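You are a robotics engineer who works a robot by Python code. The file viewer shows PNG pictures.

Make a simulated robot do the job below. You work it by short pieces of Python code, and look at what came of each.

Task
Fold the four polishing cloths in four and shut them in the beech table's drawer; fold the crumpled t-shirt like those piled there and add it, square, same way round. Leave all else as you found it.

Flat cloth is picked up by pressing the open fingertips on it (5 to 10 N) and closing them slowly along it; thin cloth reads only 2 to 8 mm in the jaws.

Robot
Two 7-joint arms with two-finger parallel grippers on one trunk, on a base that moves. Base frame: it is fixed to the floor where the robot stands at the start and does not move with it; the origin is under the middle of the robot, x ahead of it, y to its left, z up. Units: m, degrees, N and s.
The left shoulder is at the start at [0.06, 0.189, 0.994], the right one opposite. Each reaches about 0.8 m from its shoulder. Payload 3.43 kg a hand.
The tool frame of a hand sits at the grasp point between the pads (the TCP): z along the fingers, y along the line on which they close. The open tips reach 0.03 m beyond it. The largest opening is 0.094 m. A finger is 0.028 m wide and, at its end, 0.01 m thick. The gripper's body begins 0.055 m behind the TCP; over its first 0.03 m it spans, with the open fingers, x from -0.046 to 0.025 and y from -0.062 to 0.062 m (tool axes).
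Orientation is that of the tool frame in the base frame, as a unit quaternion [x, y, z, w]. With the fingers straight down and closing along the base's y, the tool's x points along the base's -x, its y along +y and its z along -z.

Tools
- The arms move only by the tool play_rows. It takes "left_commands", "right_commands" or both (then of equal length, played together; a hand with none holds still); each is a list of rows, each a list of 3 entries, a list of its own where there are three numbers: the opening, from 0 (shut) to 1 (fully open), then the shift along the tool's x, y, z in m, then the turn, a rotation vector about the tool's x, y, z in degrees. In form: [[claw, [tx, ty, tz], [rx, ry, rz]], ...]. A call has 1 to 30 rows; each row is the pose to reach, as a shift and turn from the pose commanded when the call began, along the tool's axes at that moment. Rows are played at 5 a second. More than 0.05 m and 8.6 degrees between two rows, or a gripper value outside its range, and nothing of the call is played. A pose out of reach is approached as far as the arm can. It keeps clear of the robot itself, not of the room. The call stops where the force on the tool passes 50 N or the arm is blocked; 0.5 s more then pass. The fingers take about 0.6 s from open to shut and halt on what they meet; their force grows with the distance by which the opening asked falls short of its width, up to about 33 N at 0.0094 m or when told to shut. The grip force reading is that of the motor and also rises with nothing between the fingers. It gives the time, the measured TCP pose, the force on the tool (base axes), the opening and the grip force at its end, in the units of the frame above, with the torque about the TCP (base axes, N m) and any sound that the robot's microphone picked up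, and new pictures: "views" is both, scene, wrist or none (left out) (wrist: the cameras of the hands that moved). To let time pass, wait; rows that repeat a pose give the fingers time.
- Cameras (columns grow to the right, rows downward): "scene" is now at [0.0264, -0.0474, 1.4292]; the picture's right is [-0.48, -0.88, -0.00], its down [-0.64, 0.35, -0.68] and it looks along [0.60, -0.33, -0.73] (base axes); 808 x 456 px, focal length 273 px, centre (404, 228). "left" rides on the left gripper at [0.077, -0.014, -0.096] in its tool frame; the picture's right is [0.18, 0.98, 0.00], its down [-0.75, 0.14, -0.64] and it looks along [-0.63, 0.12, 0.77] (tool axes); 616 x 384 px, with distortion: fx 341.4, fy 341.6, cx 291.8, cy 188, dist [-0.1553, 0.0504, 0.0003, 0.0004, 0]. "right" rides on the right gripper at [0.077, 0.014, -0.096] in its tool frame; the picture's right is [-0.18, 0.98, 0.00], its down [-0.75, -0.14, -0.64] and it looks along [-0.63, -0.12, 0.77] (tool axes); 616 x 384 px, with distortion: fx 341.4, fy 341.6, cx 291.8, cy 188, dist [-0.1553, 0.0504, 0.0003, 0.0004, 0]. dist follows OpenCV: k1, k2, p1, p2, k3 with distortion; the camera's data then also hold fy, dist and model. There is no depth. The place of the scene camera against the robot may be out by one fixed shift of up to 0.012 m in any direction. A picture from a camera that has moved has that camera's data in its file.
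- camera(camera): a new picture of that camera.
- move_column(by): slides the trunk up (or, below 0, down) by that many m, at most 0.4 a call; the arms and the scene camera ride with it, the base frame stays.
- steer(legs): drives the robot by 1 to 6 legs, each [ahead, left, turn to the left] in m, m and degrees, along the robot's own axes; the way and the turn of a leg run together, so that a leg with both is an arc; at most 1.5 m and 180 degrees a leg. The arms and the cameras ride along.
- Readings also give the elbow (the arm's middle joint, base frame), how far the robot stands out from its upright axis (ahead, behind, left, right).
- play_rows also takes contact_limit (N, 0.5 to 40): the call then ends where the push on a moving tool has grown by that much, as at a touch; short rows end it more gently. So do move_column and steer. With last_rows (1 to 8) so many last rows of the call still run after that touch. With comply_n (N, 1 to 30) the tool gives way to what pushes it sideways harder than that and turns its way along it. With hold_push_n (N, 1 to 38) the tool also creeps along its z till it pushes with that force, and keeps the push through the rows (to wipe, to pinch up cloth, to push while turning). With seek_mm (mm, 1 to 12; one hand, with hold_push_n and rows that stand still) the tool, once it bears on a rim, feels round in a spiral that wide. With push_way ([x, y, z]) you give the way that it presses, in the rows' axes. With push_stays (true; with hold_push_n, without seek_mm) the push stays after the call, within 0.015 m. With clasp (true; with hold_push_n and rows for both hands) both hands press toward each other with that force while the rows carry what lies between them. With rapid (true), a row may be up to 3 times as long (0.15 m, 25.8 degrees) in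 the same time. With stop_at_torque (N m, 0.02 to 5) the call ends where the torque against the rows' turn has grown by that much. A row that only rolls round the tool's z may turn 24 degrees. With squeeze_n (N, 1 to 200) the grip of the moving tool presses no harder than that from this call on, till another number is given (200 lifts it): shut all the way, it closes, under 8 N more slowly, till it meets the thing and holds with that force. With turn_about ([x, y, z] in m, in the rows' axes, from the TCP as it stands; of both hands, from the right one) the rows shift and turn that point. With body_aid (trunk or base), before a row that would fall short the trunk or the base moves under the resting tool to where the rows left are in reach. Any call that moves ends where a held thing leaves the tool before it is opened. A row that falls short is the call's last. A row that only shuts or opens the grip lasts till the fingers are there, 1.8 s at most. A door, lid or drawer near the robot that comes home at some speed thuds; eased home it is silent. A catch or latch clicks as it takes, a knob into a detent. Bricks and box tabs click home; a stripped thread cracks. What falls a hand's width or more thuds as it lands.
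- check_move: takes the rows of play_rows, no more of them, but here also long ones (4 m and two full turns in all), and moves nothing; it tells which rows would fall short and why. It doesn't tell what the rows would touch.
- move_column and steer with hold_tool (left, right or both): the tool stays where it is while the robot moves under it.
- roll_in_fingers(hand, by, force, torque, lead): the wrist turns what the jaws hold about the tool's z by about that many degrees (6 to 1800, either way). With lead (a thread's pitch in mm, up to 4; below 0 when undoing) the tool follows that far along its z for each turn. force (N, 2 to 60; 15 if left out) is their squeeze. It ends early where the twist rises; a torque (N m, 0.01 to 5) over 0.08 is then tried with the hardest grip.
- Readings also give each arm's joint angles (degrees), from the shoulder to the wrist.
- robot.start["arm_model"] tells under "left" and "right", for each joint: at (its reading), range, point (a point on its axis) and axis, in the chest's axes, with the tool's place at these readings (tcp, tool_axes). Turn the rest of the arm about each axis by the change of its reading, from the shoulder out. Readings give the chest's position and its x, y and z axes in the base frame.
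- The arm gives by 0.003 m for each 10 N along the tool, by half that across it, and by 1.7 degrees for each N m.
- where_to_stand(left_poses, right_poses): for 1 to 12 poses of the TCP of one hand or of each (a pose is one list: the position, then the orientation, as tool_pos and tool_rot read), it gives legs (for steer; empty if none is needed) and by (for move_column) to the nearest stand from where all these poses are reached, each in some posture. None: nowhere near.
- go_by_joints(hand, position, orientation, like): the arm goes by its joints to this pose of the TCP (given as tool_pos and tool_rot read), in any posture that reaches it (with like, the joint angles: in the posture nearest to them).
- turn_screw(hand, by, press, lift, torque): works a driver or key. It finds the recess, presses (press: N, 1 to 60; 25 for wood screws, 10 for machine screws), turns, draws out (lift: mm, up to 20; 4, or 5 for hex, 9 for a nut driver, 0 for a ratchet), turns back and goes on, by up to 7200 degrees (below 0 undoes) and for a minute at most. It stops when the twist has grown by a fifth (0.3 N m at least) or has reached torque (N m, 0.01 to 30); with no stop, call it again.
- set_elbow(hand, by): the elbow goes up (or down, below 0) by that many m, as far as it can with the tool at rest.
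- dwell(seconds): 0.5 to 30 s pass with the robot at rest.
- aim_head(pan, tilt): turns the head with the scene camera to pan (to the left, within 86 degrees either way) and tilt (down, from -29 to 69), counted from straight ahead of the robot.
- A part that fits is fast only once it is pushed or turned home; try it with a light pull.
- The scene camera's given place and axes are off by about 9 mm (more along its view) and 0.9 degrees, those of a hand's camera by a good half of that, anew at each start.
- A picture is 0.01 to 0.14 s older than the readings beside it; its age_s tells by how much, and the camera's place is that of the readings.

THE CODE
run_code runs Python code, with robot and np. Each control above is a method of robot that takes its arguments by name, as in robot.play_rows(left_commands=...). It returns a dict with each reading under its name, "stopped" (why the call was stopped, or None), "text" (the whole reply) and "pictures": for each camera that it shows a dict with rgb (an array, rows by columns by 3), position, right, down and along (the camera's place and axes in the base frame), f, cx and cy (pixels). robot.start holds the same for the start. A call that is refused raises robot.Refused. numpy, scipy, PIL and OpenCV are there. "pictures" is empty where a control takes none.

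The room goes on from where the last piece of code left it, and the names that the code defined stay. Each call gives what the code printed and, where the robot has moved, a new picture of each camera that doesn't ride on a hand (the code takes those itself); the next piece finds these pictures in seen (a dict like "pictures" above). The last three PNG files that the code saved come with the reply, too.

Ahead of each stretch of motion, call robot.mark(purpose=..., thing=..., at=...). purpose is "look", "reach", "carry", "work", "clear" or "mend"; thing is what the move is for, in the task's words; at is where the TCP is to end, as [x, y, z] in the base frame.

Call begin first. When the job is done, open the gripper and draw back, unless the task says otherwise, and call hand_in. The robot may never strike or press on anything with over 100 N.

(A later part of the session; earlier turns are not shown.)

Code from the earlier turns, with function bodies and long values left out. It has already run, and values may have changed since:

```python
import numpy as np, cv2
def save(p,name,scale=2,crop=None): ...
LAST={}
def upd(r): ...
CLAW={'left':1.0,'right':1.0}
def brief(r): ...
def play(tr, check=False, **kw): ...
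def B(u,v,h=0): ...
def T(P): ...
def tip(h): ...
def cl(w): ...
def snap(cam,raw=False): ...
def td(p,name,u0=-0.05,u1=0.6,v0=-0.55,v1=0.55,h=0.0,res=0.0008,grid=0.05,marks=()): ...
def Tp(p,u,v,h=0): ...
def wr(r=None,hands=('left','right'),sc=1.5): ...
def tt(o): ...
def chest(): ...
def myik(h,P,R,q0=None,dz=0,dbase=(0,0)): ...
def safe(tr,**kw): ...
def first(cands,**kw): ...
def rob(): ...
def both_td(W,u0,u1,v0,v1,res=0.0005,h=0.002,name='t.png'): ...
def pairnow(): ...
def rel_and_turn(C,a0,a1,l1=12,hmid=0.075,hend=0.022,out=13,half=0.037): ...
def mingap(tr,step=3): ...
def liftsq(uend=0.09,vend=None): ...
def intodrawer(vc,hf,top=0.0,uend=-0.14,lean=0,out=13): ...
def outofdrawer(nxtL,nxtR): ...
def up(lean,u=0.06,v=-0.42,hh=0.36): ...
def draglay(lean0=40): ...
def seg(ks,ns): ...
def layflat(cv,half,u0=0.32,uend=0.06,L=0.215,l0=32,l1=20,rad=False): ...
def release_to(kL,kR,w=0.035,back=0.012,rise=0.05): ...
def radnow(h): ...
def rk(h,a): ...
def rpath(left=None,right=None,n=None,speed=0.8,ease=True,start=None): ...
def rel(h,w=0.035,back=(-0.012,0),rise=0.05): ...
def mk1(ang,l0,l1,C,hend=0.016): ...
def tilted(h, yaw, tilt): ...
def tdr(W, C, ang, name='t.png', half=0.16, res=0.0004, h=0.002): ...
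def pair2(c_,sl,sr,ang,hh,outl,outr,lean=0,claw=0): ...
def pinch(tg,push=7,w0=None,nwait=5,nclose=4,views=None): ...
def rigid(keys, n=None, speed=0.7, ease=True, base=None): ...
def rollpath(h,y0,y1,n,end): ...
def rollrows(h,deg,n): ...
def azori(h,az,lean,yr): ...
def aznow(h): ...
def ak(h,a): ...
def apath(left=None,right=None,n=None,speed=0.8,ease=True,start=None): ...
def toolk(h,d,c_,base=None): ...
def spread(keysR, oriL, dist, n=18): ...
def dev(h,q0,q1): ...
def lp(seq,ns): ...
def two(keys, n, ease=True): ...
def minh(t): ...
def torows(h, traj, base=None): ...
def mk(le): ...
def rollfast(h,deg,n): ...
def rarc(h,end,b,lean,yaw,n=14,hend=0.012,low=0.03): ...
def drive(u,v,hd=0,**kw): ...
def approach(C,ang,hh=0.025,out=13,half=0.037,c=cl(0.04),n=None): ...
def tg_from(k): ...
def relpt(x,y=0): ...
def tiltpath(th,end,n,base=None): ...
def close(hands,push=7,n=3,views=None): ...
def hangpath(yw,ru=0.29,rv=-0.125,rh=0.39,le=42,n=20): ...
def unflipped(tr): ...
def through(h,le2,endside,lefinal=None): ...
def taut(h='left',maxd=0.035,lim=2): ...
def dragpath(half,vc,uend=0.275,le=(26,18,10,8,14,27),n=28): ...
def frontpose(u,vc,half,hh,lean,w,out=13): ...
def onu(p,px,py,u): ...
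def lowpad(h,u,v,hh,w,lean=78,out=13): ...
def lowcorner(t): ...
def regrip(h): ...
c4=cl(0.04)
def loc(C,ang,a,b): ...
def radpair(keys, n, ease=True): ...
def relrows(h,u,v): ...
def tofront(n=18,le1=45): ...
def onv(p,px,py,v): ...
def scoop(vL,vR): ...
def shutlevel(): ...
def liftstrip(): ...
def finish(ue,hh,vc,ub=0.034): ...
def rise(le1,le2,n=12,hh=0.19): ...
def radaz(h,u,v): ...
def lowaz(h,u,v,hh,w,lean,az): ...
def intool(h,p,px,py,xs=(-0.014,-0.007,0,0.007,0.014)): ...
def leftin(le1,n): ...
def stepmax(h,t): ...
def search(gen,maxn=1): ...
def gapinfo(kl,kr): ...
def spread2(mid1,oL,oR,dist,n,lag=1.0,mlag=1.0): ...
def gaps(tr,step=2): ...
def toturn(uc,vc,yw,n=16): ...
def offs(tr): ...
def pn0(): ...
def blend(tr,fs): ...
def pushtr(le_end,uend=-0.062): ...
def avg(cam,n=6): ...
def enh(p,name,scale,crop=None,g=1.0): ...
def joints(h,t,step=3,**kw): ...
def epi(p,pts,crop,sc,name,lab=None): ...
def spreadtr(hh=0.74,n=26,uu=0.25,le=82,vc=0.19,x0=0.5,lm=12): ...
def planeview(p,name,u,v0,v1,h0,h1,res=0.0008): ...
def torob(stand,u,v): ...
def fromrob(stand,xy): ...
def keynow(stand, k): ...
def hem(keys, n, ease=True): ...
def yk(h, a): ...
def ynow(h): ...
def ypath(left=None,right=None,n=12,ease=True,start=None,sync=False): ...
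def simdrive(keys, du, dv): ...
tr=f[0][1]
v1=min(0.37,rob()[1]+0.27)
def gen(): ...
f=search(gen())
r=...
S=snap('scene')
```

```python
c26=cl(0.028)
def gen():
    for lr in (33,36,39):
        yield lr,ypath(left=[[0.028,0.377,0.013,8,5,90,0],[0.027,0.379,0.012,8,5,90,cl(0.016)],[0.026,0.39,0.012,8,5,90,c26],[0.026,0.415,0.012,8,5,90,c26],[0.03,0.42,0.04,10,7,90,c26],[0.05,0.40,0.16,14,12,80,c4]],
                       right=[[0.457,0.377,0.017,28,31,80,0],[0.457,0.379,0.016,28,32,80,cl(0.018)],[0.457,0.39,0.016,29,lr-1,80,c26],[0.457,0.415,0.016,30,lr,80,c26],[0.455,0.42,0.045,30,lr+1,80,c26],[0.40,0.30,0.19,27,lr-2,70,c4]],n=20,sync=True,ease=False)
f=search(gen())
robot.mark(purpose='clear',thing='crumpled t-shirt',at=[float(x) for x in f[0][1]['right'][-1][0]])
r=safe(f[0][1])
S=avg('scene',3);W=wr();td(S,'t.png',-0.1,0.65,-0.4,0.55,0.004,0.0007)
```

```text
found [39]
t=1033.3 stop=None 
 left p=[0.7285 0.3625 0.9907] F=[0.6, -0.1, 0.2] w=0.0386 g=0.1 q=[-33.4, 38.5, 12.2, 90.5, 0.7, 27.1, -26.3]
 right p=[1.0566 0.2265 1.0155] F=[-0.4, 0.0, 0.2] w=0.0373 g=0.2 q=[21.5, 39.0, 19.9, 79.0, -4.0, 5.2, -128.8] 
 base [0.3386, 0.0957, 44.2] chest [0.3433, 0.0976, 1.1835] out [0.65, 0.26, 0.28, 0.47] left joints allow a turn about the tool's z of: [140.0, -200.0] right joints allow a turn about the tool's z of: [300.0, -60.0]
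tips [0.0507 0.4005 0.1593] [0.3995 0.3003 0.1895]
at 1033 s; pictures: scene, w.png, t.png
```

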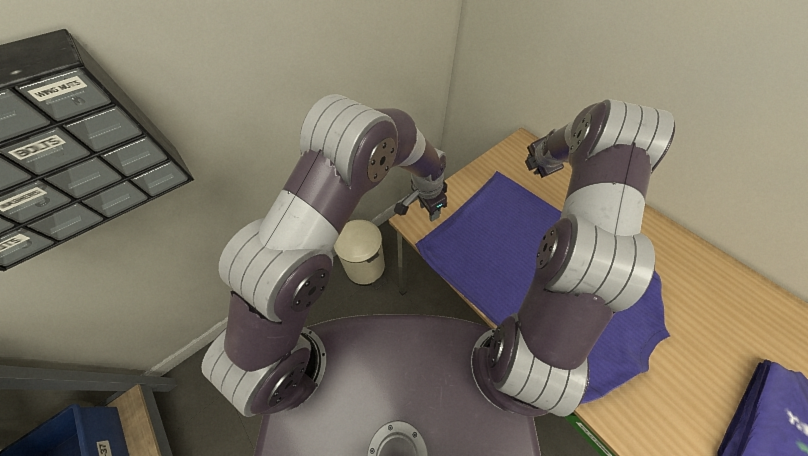

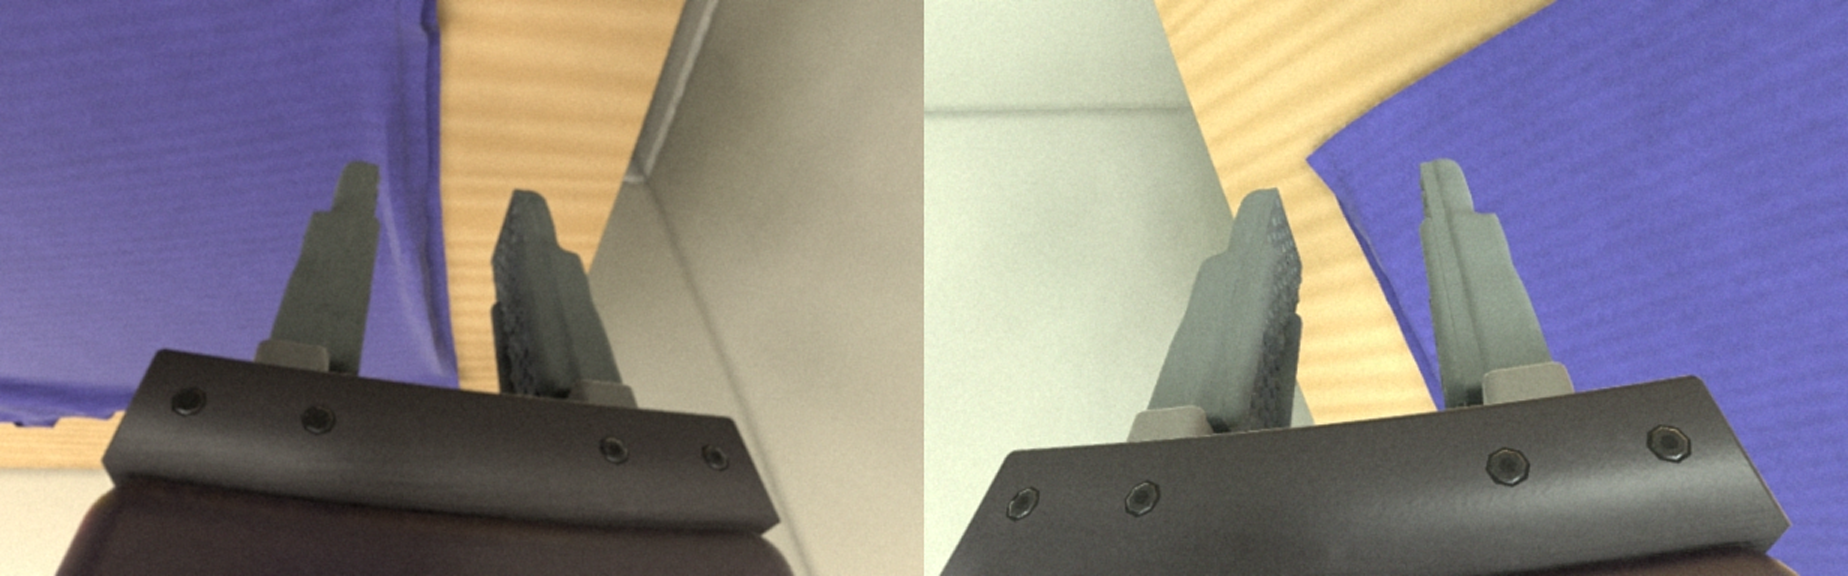

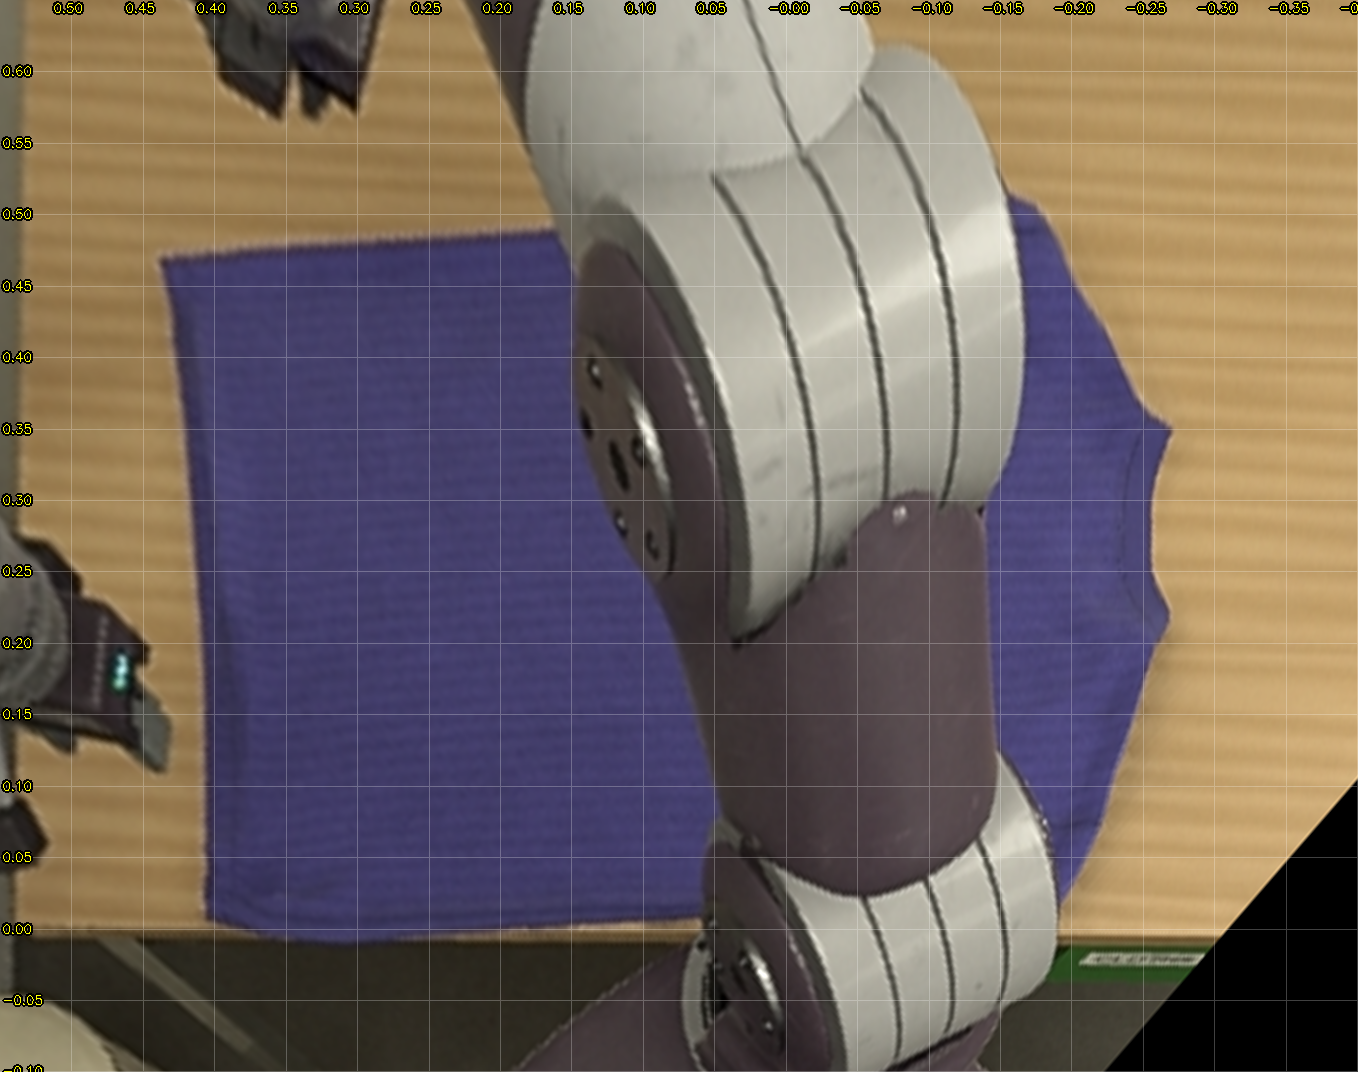

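```python
robot.mark(purpose='reach',thing='crumpled t-shirt',at=[float(x) for x in B(0.40,-0.2,0.2)])
r=drive(-0.258,0.125,0);brief(r);print(tip('left'),tip('right'),radnow('left'),radnow('right'))
S=avg('scene',3);W=wr()
```

```text
stopped None rob [-0.2546  0.124  -0.7   ]
t=1036.0 stop=None 
 left p=[ 0.8575 -0.0114  0.9909] F=[0.5, -0.3, -0.1] w=0.0386 g=0.1 q=[-33.4, 38.5, 12.2, 90.5, 0.7, 27.1, -26.3]
 right p=[ 0.9632 -0.3506  1.0156] F=[-0.3, 0.6, 0.2] w=0.0373 g=0.0 q=[21.5, 39.0, 19.9, 79.0, -4.0, 5.2, -128.8] 
 base [0.4063, 0.1146, -5.7] chest [0.4072, 0.1149, 1.1837] out [0.65, 0.26, 0.28, 0.47]
[0.2108 0.0343 0.1595] [ 0.3573 -0.2979  0.1896] [np.float64(0.21078960636221825), np.float64(0.03425556355148087), np.float64(0.1595136442063885), np.float64(11.605322840859674), np.float64(29.820360809073392), np.float64(0.4108108108108108)] [np.float64(0.3572813351257902), np.float64(-0.2979387143160899), np.float64(0.18956373316254033), np.float64(36.75371735673438), np.float64(20.15043860935253), np.float64(0.4108108108108108)]
at 1036 s; pictures: scene, w.png
```

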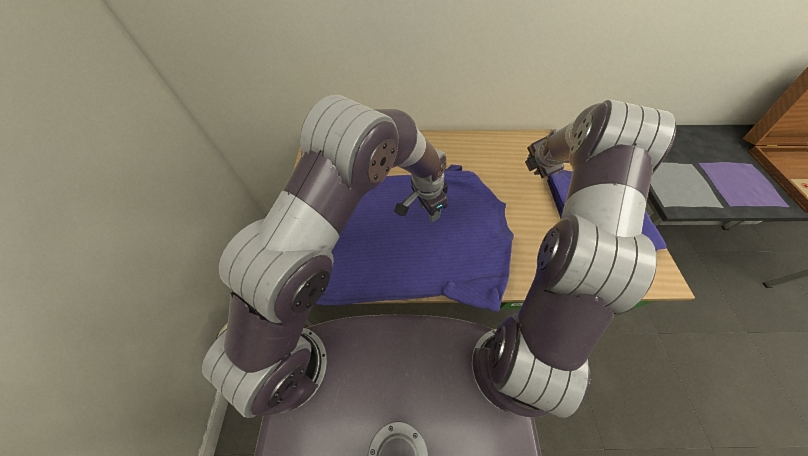

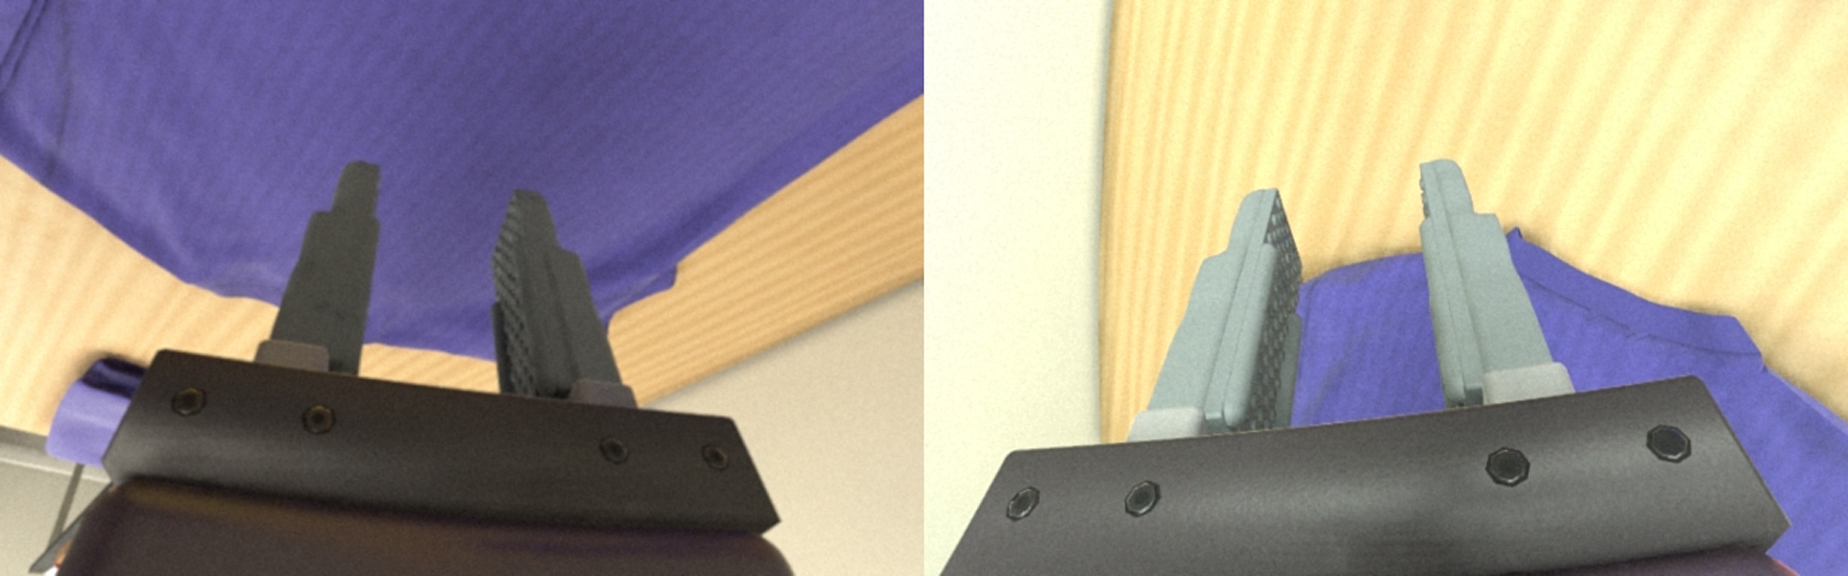

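```python
def gen():
    for le in (32,36,40):
        yield le,rpath(left=[[0.43,0.425,0.14,le,95,c4]],right=[[0.47,-0.10,0.17,le+6,0,c4]],n=15)
f=search(gen())
robot.mark(purpose='reach',thing='crumpled t-shirt',at=[float(x) for x in B(0.48,-0.16,0.03)])
r=safe(f[0][1])
S=avg('scene',4);L=avg('left',3);Rr=avg('right',3);enh(np.concatenate([L['rgb'],Rr['rgb']],1),'w.png',1.5)
Se=dict(S);Se['rgb']=enh(S,None,1);td(Se,'t.png',-0.1,0.65,-0.4,0.55,0.004,0.0007)
```

```text
found [32]
t=1040.3 stop=None 
 left p=[1.0989 0.3527 0.9678] F=[0.2, -0.6, 0.5] w=0.0386 g=0.1 q=[11.3, 54.8, 10.7, 69.6, 0.0, 12.7, -5.1]
 right p=[ 1.0909 -0.1696  0.9949] F=[-0.4, 0.5, 0.2] w=0.0373 g=0.2 q=[2.1, 55.5, 12.5, 60.6, 0.6, 13.3, -93.8] 
 base [0.4063, 0.1146, -5.7] chest [0.4085, 0.1163, 1.1835] out [0.76, 0.26, 0.35, 0.31] left joints allow a turn about the tool's z of: [170.0, -180.0] right joints allow a turn about the tool's z of: [260.0, -80.0]
tips [0.4304 0.4244 0.1404] [ 0.4706 -0.1004  0.1692]
at 1040 s; pictures: scene, w.png, t.png
```

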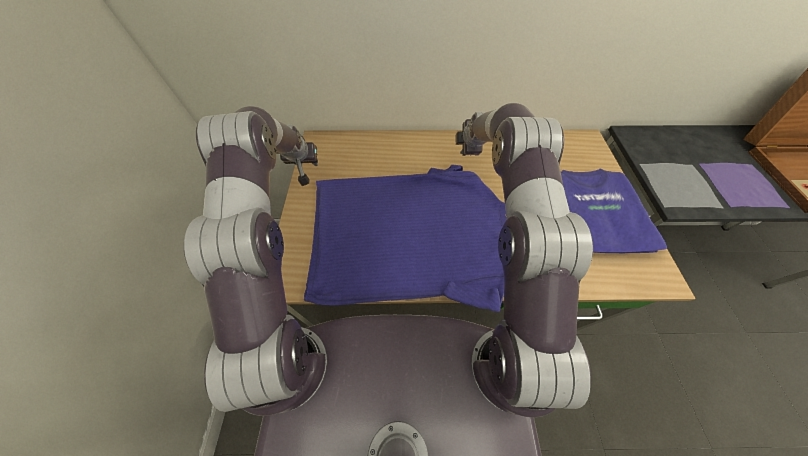

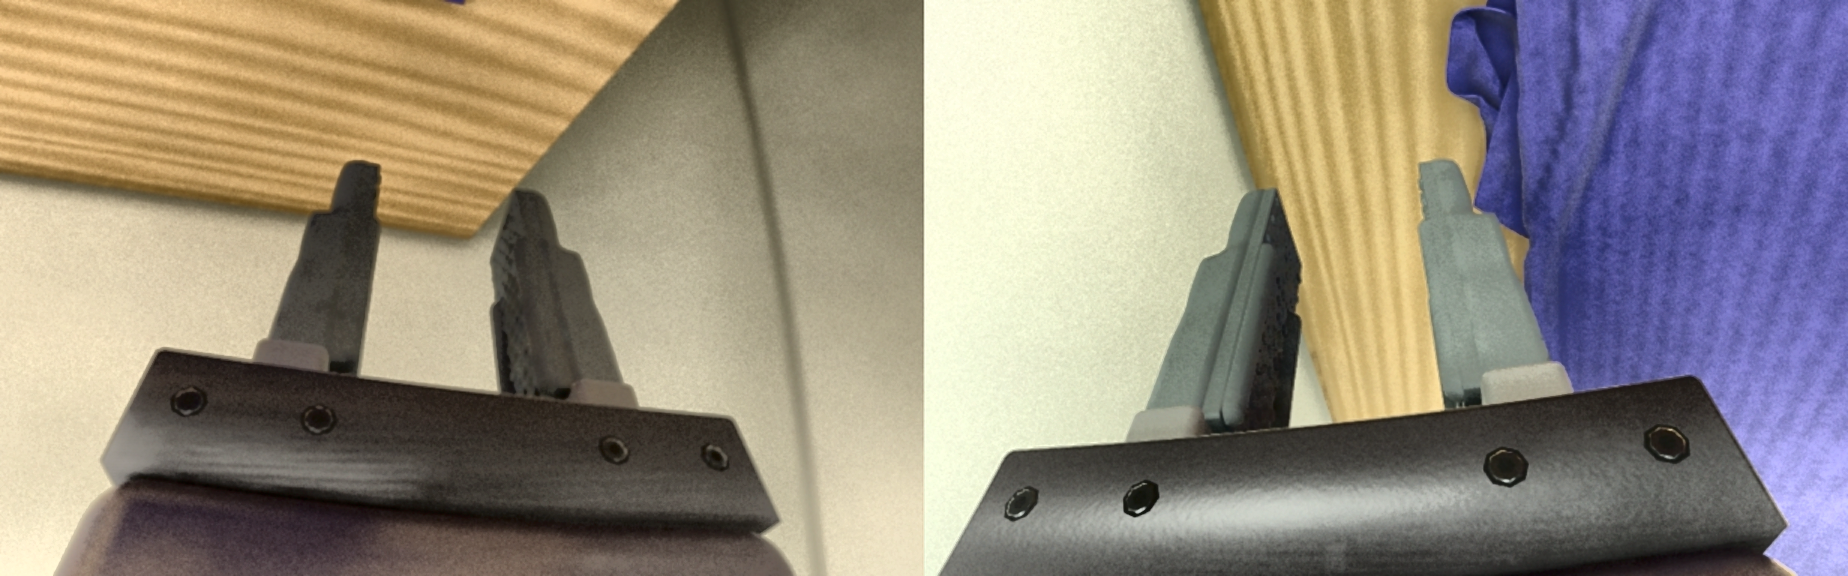

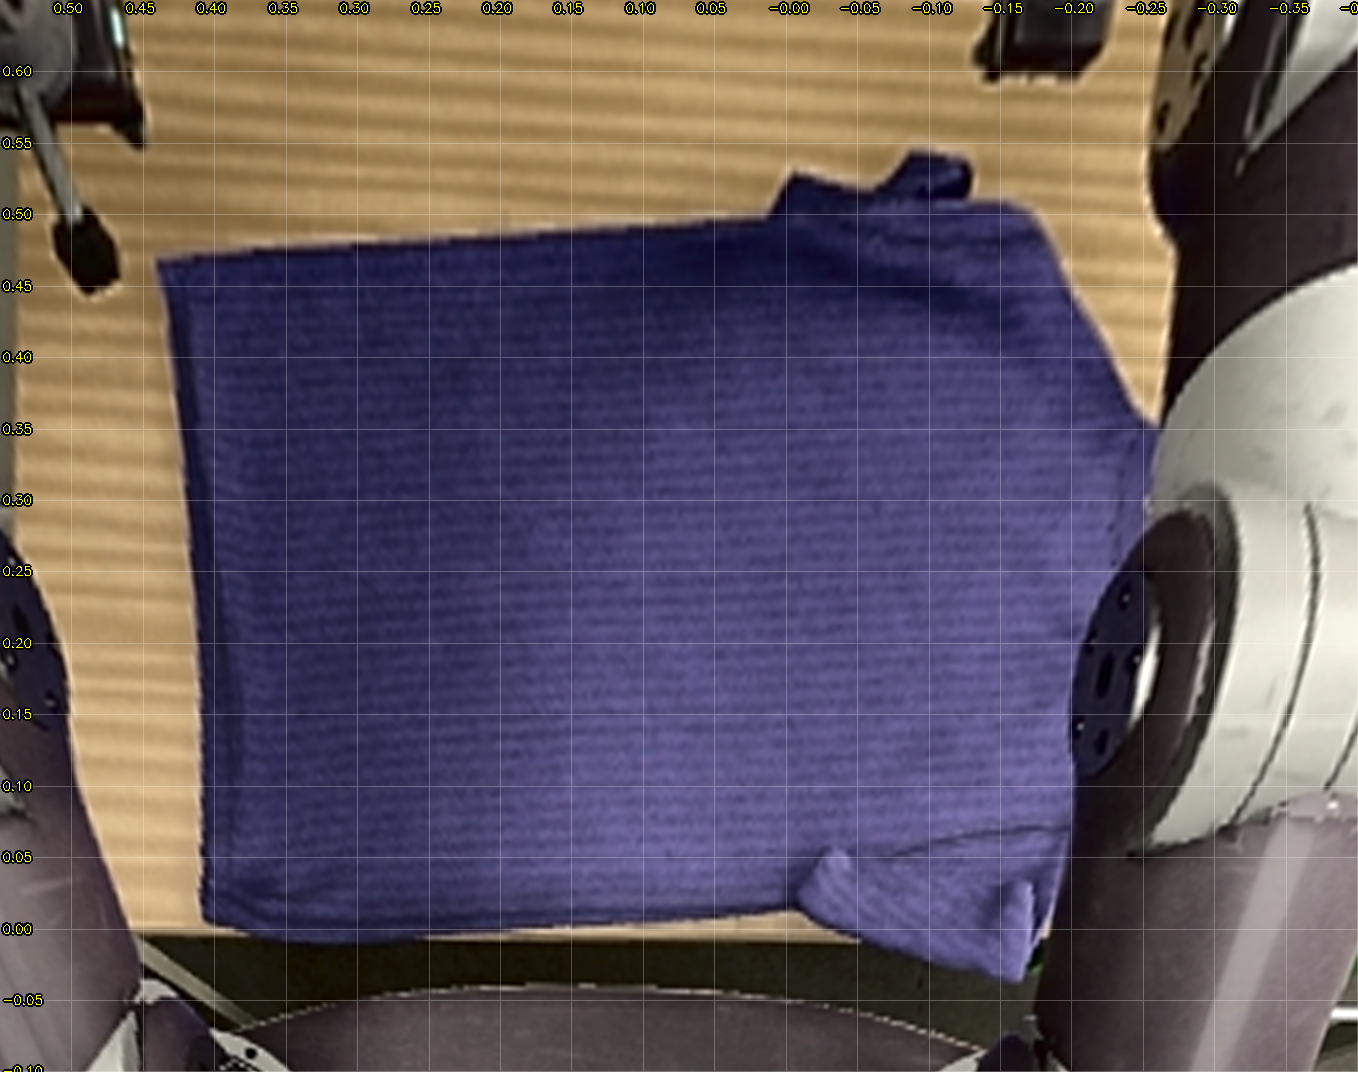

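```python
Rr=avg('right',6);enh(Rr,'b.png',6,(320,0,460,200))
Re=dict(Rr);Re['rgb']=enh(Rr,None,1);S=avg('scene',8);Se=dict(S);Se['rgb']=enh(S,None,1)
both_td({'r':Re,'s':Se},0.38,0.6,-0.25,0.06,0.00035,h=0.008)
enh(S,'s.png',12,(432,270,515,320))
```

```text
at 1040 s; pictures: b.png, t.png, s.png
```

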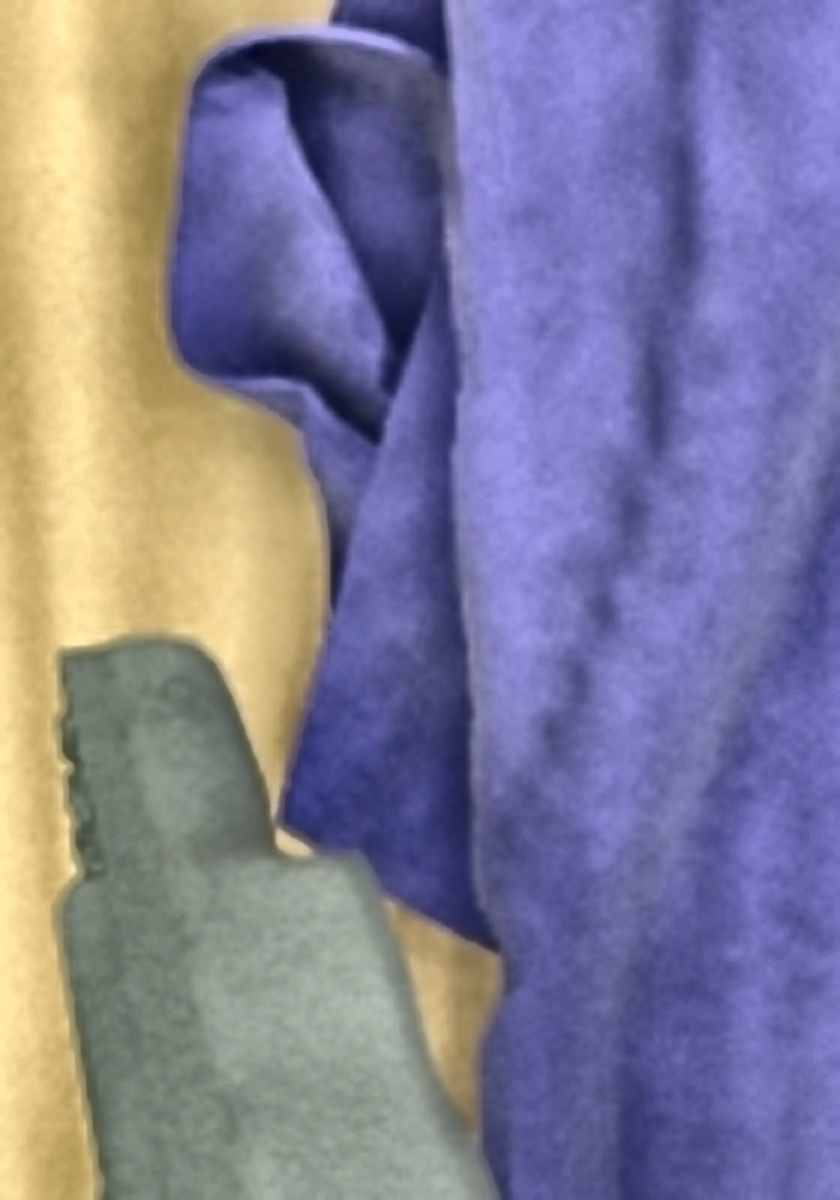

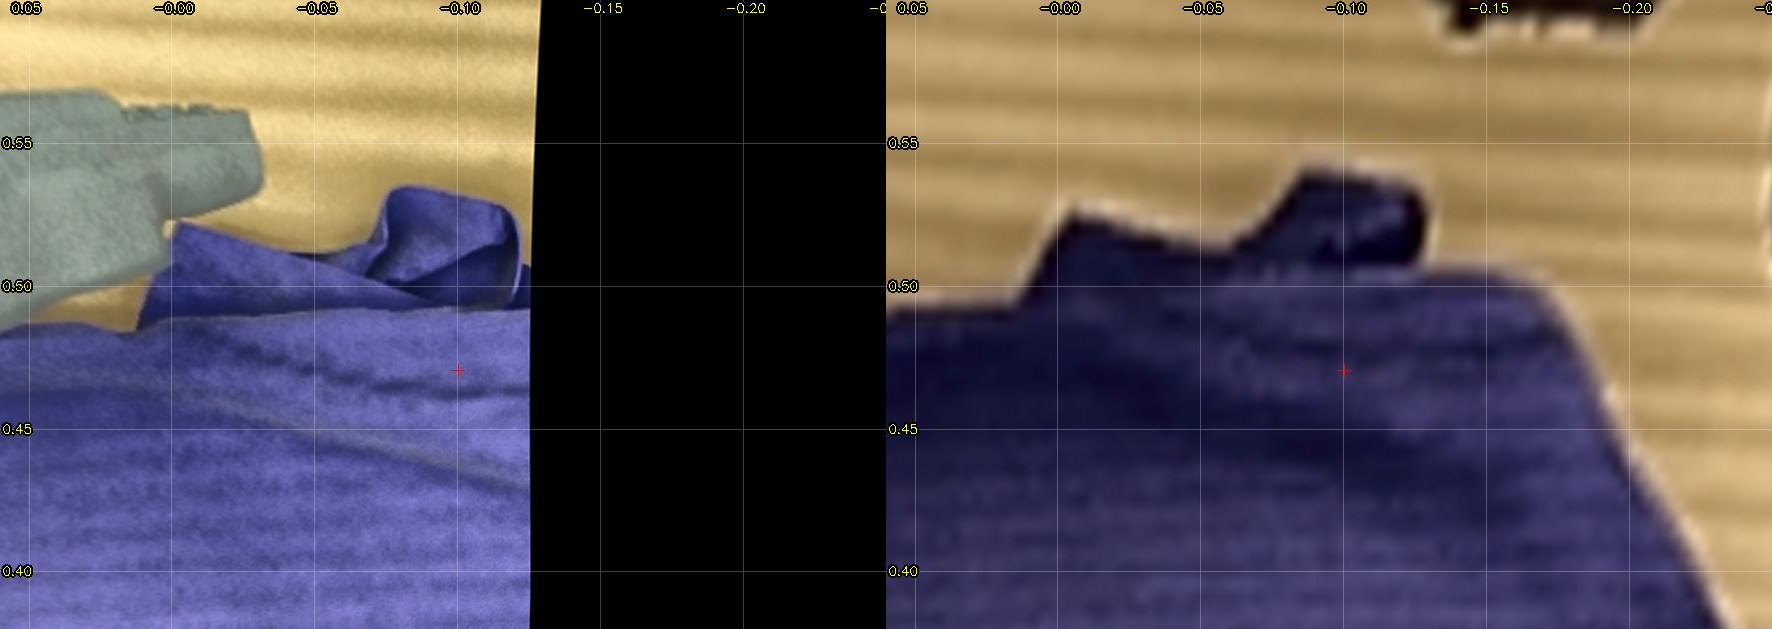

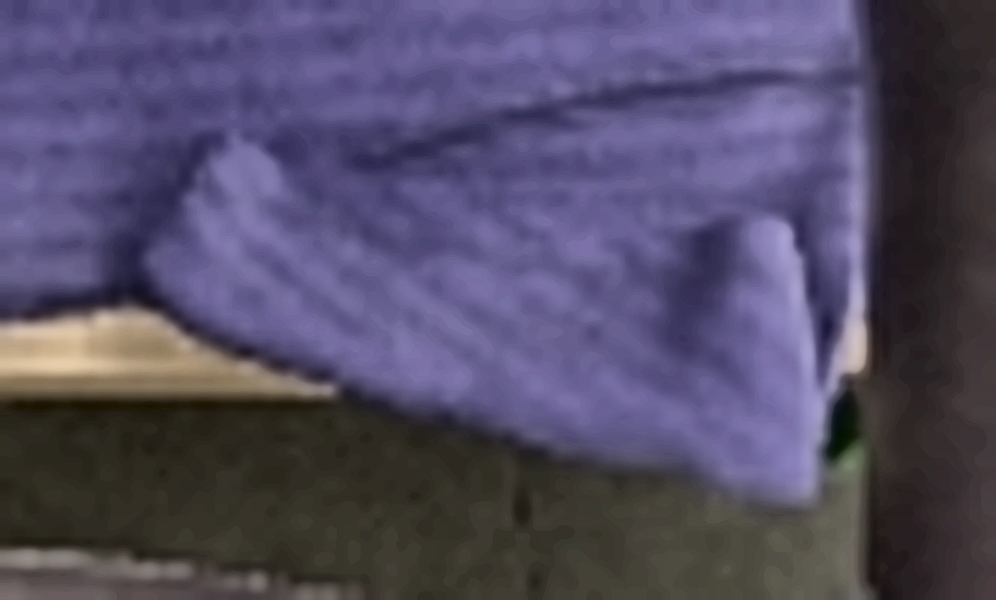

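```python
def edgek(h,u,v,hh,az,lean,yr,c_):
    # the lower (near) edge of the fingertips at (u,v,hh), jaws closing across the lean
    s=np.radians(lean);a=np.radians(az);d=0.014
    return [u+d*np.cos(s)*np.cos(a),v+d*np.cos(s)*np.sin(a),hh+d*np.sin(s),az,lean,az+yr,c_]
print(radaz('right',0.53,-0.1),radaz('left',0.465,0.42),T(chest()[0]))
for dz in (0,-0.08):
  for le in (40,44,48,52):
    for az,yr in((-3,-90),(-11,90)):
        k=yk('right',edgek('right',0.518,-0.10,0.0,az,le,yr,0));q0=list(LAST['right_joint angles']);q0[6]=-90-yr*0.8
        print(dz,le,az,yr,myik('right',k[0],k[1],q0=q0,dz=dz))
  for le in (22,26,30):
    k=yk('left',edgek('left',0.457,0.42,0.0,6,le,90,0));print('L',dz,le,myik('left',k[0],k[1],dz=dz))
```

```text
-2.9035817789577987 9.153500764517482 [-0.2525  0.1259  0.3815]
0 40 -3 -90 (array([  2., 109., -12.,  20.,  -0.,  22.,   0.]), np.float64(0.0105), np.float64(1.5))
0 40 -11 90 (array([  -0.,  109.,  -12.,   20.,  -15.,   23., -158.]), np.float64(0.0116), np.float64(1.7))
0 44 -3 -90 (array([  2., 110., -12.,  20.,  -0.,  18.,   0.]), np.float64(0.0037), np.float64(0.5))
0 44 -11 90 (array([  -0.,  110.,  -12.,   20.,  -21.,   20., -153.]), np.float64(0.0051), np.float64(0.7))
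0 48 -3 -90 (array([  2., 103.,  -4.,  26.,  -0.,   8.,   0.]), np.float64(0.0), np.float64(0.0))
0 48 -11 90 (array([  -1.,  106.,   -4.,   18.,  -32.,   15., -142.]), np.float64(0.0), np.float64(0.0))
0 52 -3 -90 (array([ 2., 97.,  5., 26.,  9., -0., -9.]), np.float64(0.0), np.float64(0.0))
0 52 -11 90 (array([  -1.,  104.,   10.,    3.,  -37.,   14., -138.]), np.float64(0.0), np.float64(0.0))
L 0 22 (array([ 11., 105., -12.,  20.,   2.,  44.,  -5.]), np.float64(0.0046), np.float64(1.1))
L 0 26 (array([11., 96., -5., 31.,  3., 32., -6.]), np.float64(0.0), np.float64(0.0))
L 0 30 (array([11., 88.,  1., 40.,  5., 21., -8.]), np.float64(0.0), np.float64(0.0))
-0.08 40 -3 -90 (array([ 2., 88., -2., 31.,  0., 23.,  0.]), np.float64(0.0), np.float64(0.0))
-0.08 40 -11 90 (array([  -0.,   90.,   -3.,   29.,  -15.,   25., -159.]), np.float64(0.0), np.float64(0.0))
-0.08 44 -3 -90 (array([ 2., 82.,  3., 38., -0., 12.,  0.]), np.float64(0.0), np.float64(0.0))
-0.08 44 -11 90 (array([  -0.,   82.,    8.,   32.,  -26.,   16., -148.]), np.float64(0.0), np.float64(0.0))
-0.08 48 -3 -90 (array([ 2., 79.,  7., 42., -0.,  4.,  0.]), np.float64(0.0), np.float64(0.0))
-0.08 48 -11 90 (array([  -1.,   76.,   25.,   20.,  -34.,   14., -140.]), np.float64(0.0), np.float64(0.0))
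-0.08 52 -3 -90 (array([ 2., 77., 11., 44.,  0., -4., -0.]), np.float64(0.0), np.float64(0.0))
-0.08 52 -11 90 (array([  -1.,   75.,   38.,    4.,  -37.,   14., -137.]), np.float64(0.0), np.float64(0.0))
L -0.08 22 (array([11., 85., -5., 35.,  2., 43., -5.]), np.float64(0.0), np.float64(0.0))
L -0.08 26 (array([11., 78.,  0., 44.,  3., 32., -6.]), np.float64(0.0), np.float64(0.0))
L -0.08 30 (array([11., 73.,  4., 50.,  5., 23., -8.]), np.float64(0.0), np.float64(0.0))
at 1040 s; pictures: none, as the robot has not moved
```

```python
def gen():
    for le in (37,39,41):
        yield le,ypath(left=[edgek('left',0.456,0.42,0.125,6,22,90,c4)],right=[edgek('right',0.518,-0.10,0.135,-11,le,90,cl(0.068))],n=13)
f=search(gen());print(joints('right',f[0][1]['right'],3))
r=safe(f[0][1])
r=upd(robot.move_column(by=-0.10));brief(r);print(tip('left'),tip('right'))
L=avg('left',3);Rr=avg('right',3);enh(np.concatenate([L['rgb'],Rr['rgb']],1),'w.png',1.5)
```

```text
found [37]
[(0, [2, 57, 12, 59, -1, 14, -97], np.float64(0.0), np.float64(0.0)), (3, [1, 61, 9, 55, -5, 17, -110], np.float64(0.0), np.float64(0.0)), (6, [1, 68, 5, 48, -9, 22, -128], np.float64(0.0), np.float64(0.0)), (9, [0, 76, 0, 40, -10, 27, -148], np.float64(0.0), np.float64(0.0)), (12, [0, 86, -6, 30, -10, 34, -163], np.float64(0.0), np.float64(0.0)), (12, [0, 86, -6, 30, -10, 34, -163], np.float64(0.0), np.float64(0.0))]
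t=1044.3 stop=None 
 left p=[1.1414 0.3476 0.9596] F=[0.4, -0.7, 0.4] w=0.0386 g=0.1 q=[11.0, 77.6, -3.6, 39.6, 2.2, 44.6, -5.2]
 right p=[ 1.1494 -0.1736  0.9704] F=[-0.4, 0.5, 0.2] w=0.0673 g=0.1 q=[-0.1, 83.4, -4.5, 31.5, -11.4, 33.2, -162.3] 
 base [0.4063, 0.1146, -5.7] chest [0.4088, 0.1165, 1.1835] out [0.81, 0.26, 0.36, 0.26] left joints allow a turn about the tool's z of: [160.0, -170.0] right joints allow a turn about the tool's z of: [340.0, -10.0]
tips [0.4685 0.4213 0.1297] [ 0.5286 -0.1019  0.1445]
t=1046.2 stop=None 
 left p=[1.1416 0.3478 0.8605] F=[0.4, -0.6, 0.6] w=0.0386 g=0.0 q=[11.0, 77.9, -3.5, 39.0, 2.2, 44.7, -5.2]
 right p=[ 1.1494 -0.1738  0.8706] F=[-0.3, 0.7, 0.4] w=0.0673 g=0.1 q=[-0.1, 84.2, -4.7, 30.7, -11.3, 33.5, -162.4] 
 base [0.4063, 0.1146, -5.7] chest [0.4081, 0.1163, 1.0855] out [0.81, 0.26, 0.36, 0.26]
[0.4687 0.4215 0.0306] [ 0.5286 -0.1021  0.0447]
at 1046 s; pictures: scene, w.png
```

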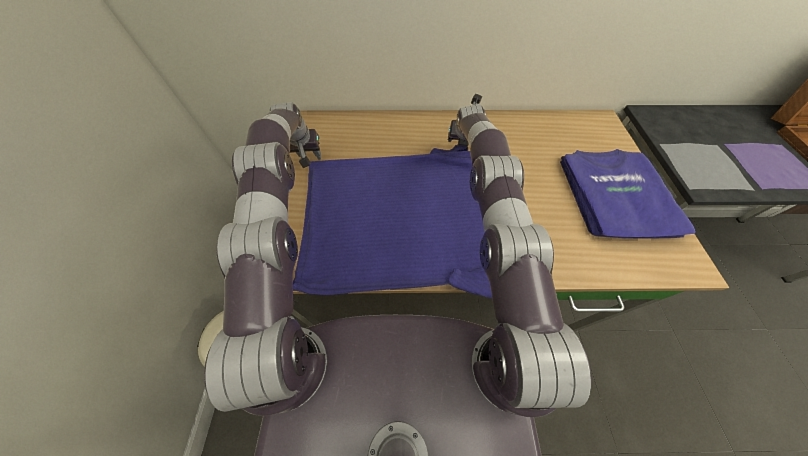

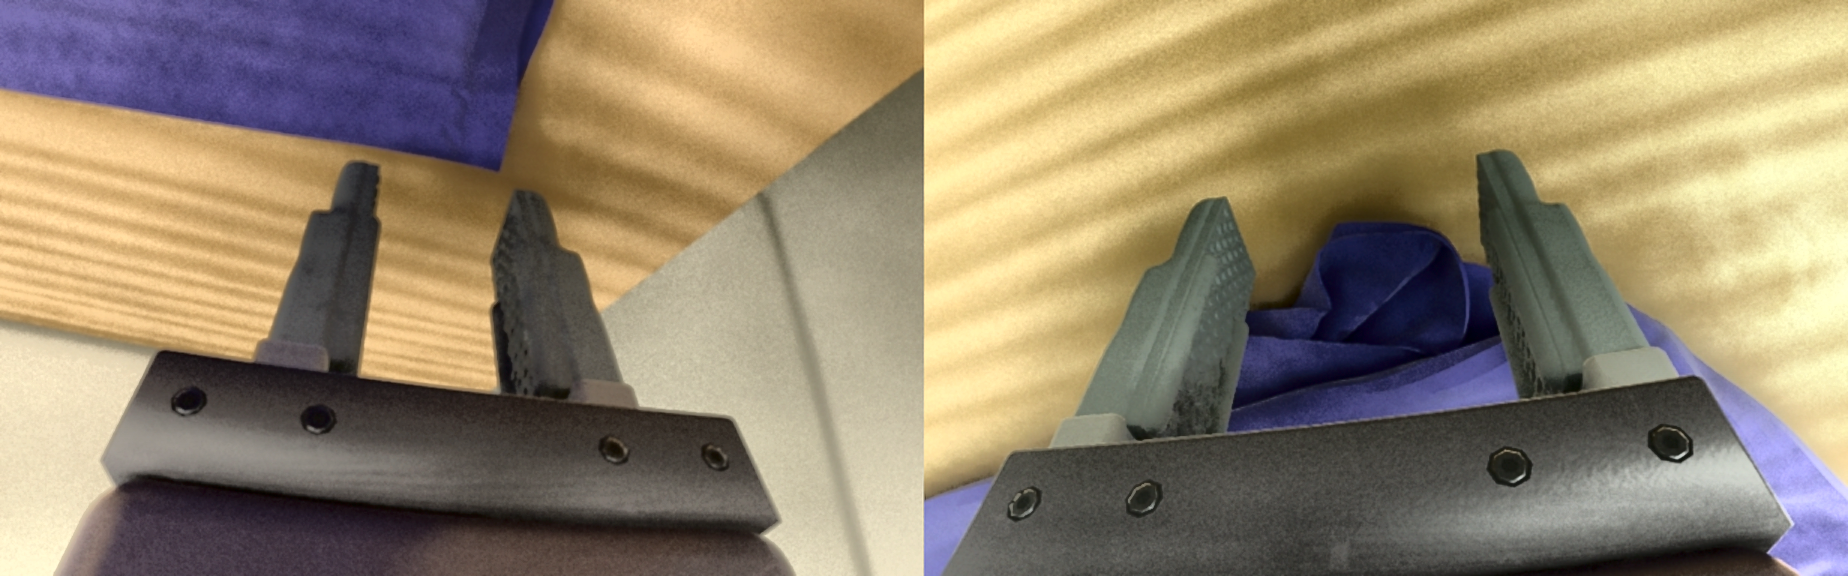

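```python
print('corner',Tp(L,500/1.5,171/1.5,0.004),Tp(L,300/1.5,138/1.5,0.004),Tp(L,553/1.5,5/1.5,0.002))
for x,y,h_ in[(1336,224,0.004),(1440,232,0.012),(1468,300,0.02),(1300,300,0.004),(1400,372,0.022),(1490,268,0.004)]: print(Tp(Rr,(x-924)/1.5,y/1.5,h_))
Re=dict(Rr);Re['rgb']=enh(Rr,None,1);Le=dict(L);Le['rgb']=enh(L,None,1)
both_td({'r':Re},0.44,0.6,-0.2,-0.02,0.0002,h=0.008)
```

```text
corner [0.4778 0.4466 0.004 ] [0.4848 0.3789 0.004 ] [0.4167 0.4365 0.002 ]
[ 0.5316 -0.0903  0.004 ]
[ 0.5158 -0.1245  0.012 ]
[ 0.4913 -0.1253  0.02  ]
[ 0.5097 -0.0679  0.004 ]
[ 0.4761 -0.0962  0.022 ]
[ 0.4977 -0.1376  0.004 ]
at 1046 s; pictures: t.png
```

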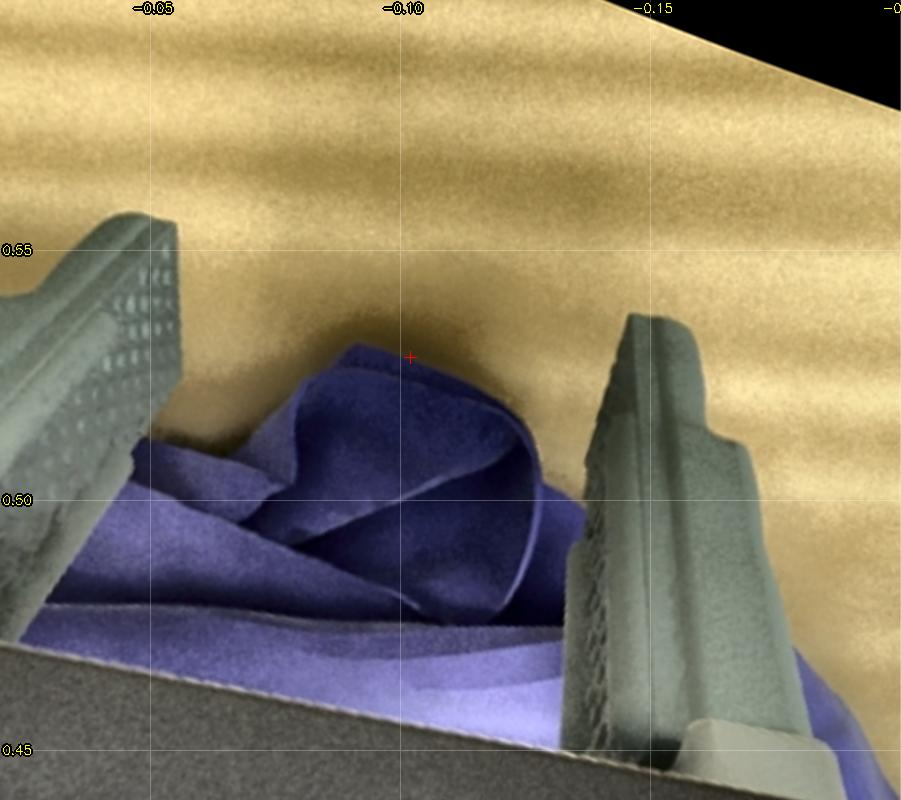

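```python
def close2(hands,push=6,n=3,views=None,**kw):
    cmd={}
    for h in hands:
        cs=list(np.linspace(CLAW[h],cl(0.012),n+1)[1:])
        cmd[h+'_commands']=[[float(c),[0.0006*((n-1-i)%2),0,0],[0,0,0]] for i,c in enumerate(cs)]+[[0.0,[0,0,0],[0,0,0]]]*2
    if views: kw['views']=views
    if push: kw['hold_push_n']=push
    r=upd(robot.play_rows(**cmd,squeeze_n=200,**kw))
    for h in hands: CLAW[h]=0
    brief(r);return r
def touch(tr,push=6,**kw):
    r=play(tr,hold_push_n=push,**kw);good=False
    for _ in range(4):
        if 'out of reach' in r['text'] or r['stopped']: break
        if min(np.linalg.norm(r[h+'_wrist_force']) for h in tr)>push*0.62: good=True;break
        r=upd(robot.play_rows(**{h+'_commands':[[CLAW[h],[0,0,0],[0,0,0]]]*3 for h in tr},hold_push_n=push,**kw))
    print('pressed' if good else 'NOT PRESSED',{h:(tip(h),r[h+'_wrist_force']) for h in tr});return good
robot.mark(purpose='reach',thing='crumpled t-shirt',at=[float(x) for x in B(0.5,-0.1,0.03)])
kl=edgek('left',0.461,0.428,0.008,6,23,90,c4);kr=edgek('right',0.510,-0.101,0.005,-11,38,90,cl(0.066))
r=safe(ypath(left=[kl],right=[kr],n=4))
kl[2]-=0.004;kr[2]-=0.003
g=touch(ypath(left=[kl],right=[kr],n=2),5)
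if g: r=close2(['left','right'],5,4)
W=wr()
```

```text
t=1048.4 stop=None 
 left p=[1.1473 0.355  0.8423] F=[0.0, -0.6, 0.3] w=0.0386 g=0.0 q=[11.6, 81.8, -4.1, 35.5, 2.3, 43.8, -5.9]
 right p=[ 1.1414 -0.1741  0.8386] F=[-0.2, 0.7, 0.7] w=0.0644 g=0.1 q=[0.1, 81.8, 0.2, 35.5, -13.9, 25.3, -159.8] 
 base [0.4063, 0.1146, -5.7] chest [0.4084, 0.1163, 1.0855] out [0.8, 0.26, 0.36, 0.26] left joints allow a turn about the tool's z of: [160.0, -170.0] right joints allow a turn about the tool's z of: [330.0, -10.0]
tips [0.4743 0.4294 0.0127] [ 0.5211 -0.103   0.013 ]
pressed {'left': (array([0.4742, 0.429 , 0.0082]), [0.5, -0.9, 4.0]), 'right': (array([ 0.5233, -0.1042,  0.008 ]), [-2.3, 0.5, 3.8])}
t=1058.2 stop=None 
 left p=[1.1474 0.3541 0.8375] F=[-0.3, -1.8, 5.8] w=0.0026 g=4.9 q=[11.6, 82.8, -4.1, 34.6, 2.8, 43.3, -5.9]
 right p=[ 1.1445 -0.1763  0.8332] F=[-0.2, -0.1, 5.3] w=0.0069 g=23.4 q=[0.2, 86.4, -2.5, 31.0, -12.8, 27.9, -160.7] 
 base [0.4063, 0.1146, -5.7] chest [0.4069, 0.1164, 1.0856] out [0.8, 0.26, 0.36, 0.26] left joints allow a turn about the tool's z of: [160.0, -170.0] right joints allow a turn about the tool's z of: [330.0, -10.0]
at 1058 s; pictures: scene, w.png
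```

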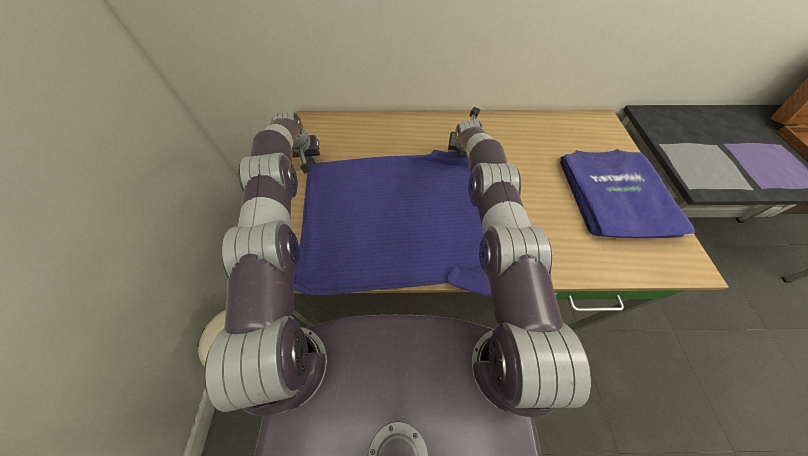

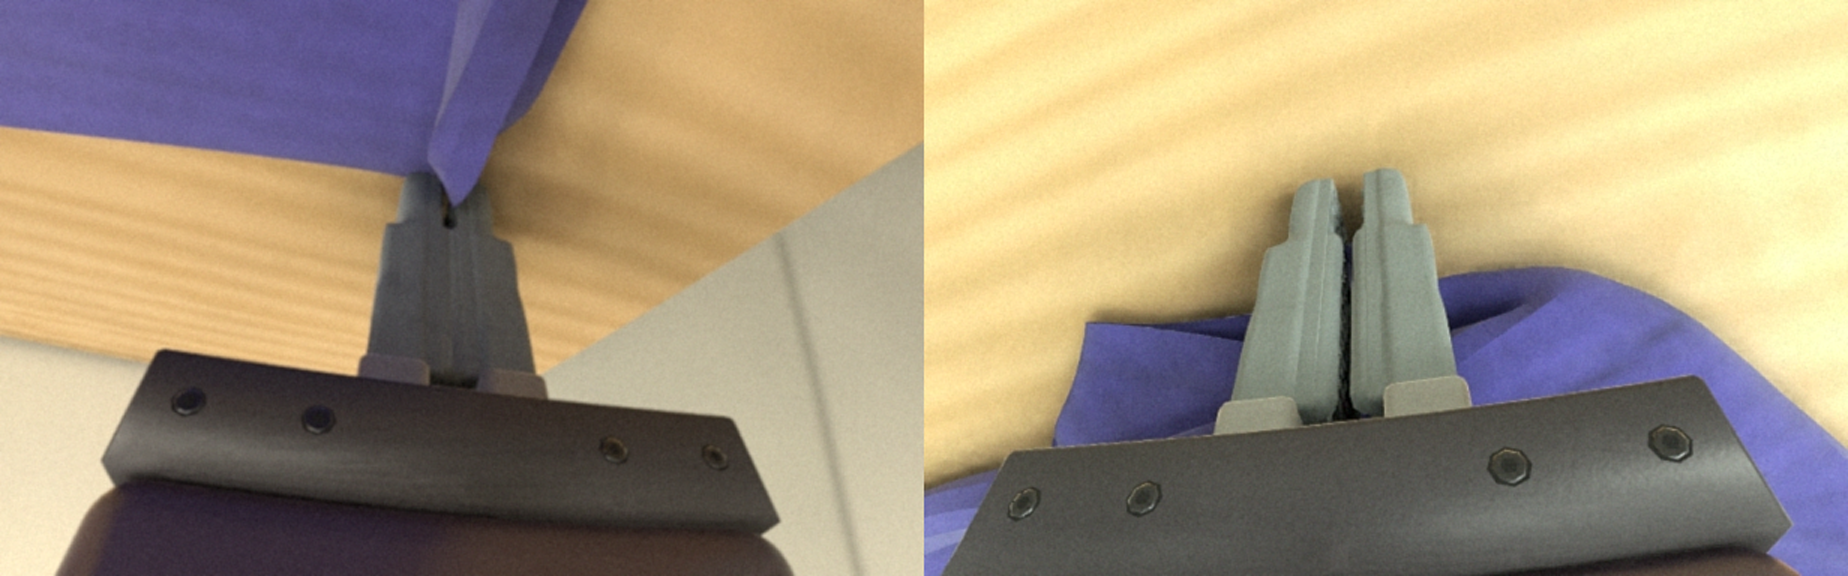

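```python
robot.mark(purpose='mend',thing='crumpled t-shirt',at=[float(x) for x in B(0.45,0.425,0.03)])
r=safe(ypath(left=[edgek('left',0.463,0.429,0.016,6,22,90,cl(0.015)),edgek('left',0.452,0.428,0.028,6,20,90,c4)],n=4))
L=avg('left',3);enh(L,'a.png',2.5)
```

```text
t=1059.5 stop=None 
 left p=[1.1394 0.357  0.8599] F=[0.5, -0.4, 0.3] w=0.0386 g=0.0 q=[11.8, 81.7, -5.9, 34.0, 1.9, 50.4, -5.4]
 right p=[ 1.1446 -0.1763  0.8332] F=[-2.0, -0.6, 5.4] w=0.0069 g=23.5 q=[0.2, 86.1, -2.4, 31.3, -12.9, 27.8, -160.6] 
 base [0.4063, 0.1146, -5.7] chest [0.4075, 0.1167, 1.0855] out [0.8, 0.26, 0.36, 0.26] left joints allow a turn about the tool's z of: [160.0, -170.0]
tips [0.4647 0.4305 0.0297] [ 0.5244 -0.105   0.0075]
at 1059 s; pictures: scene, a.png
```

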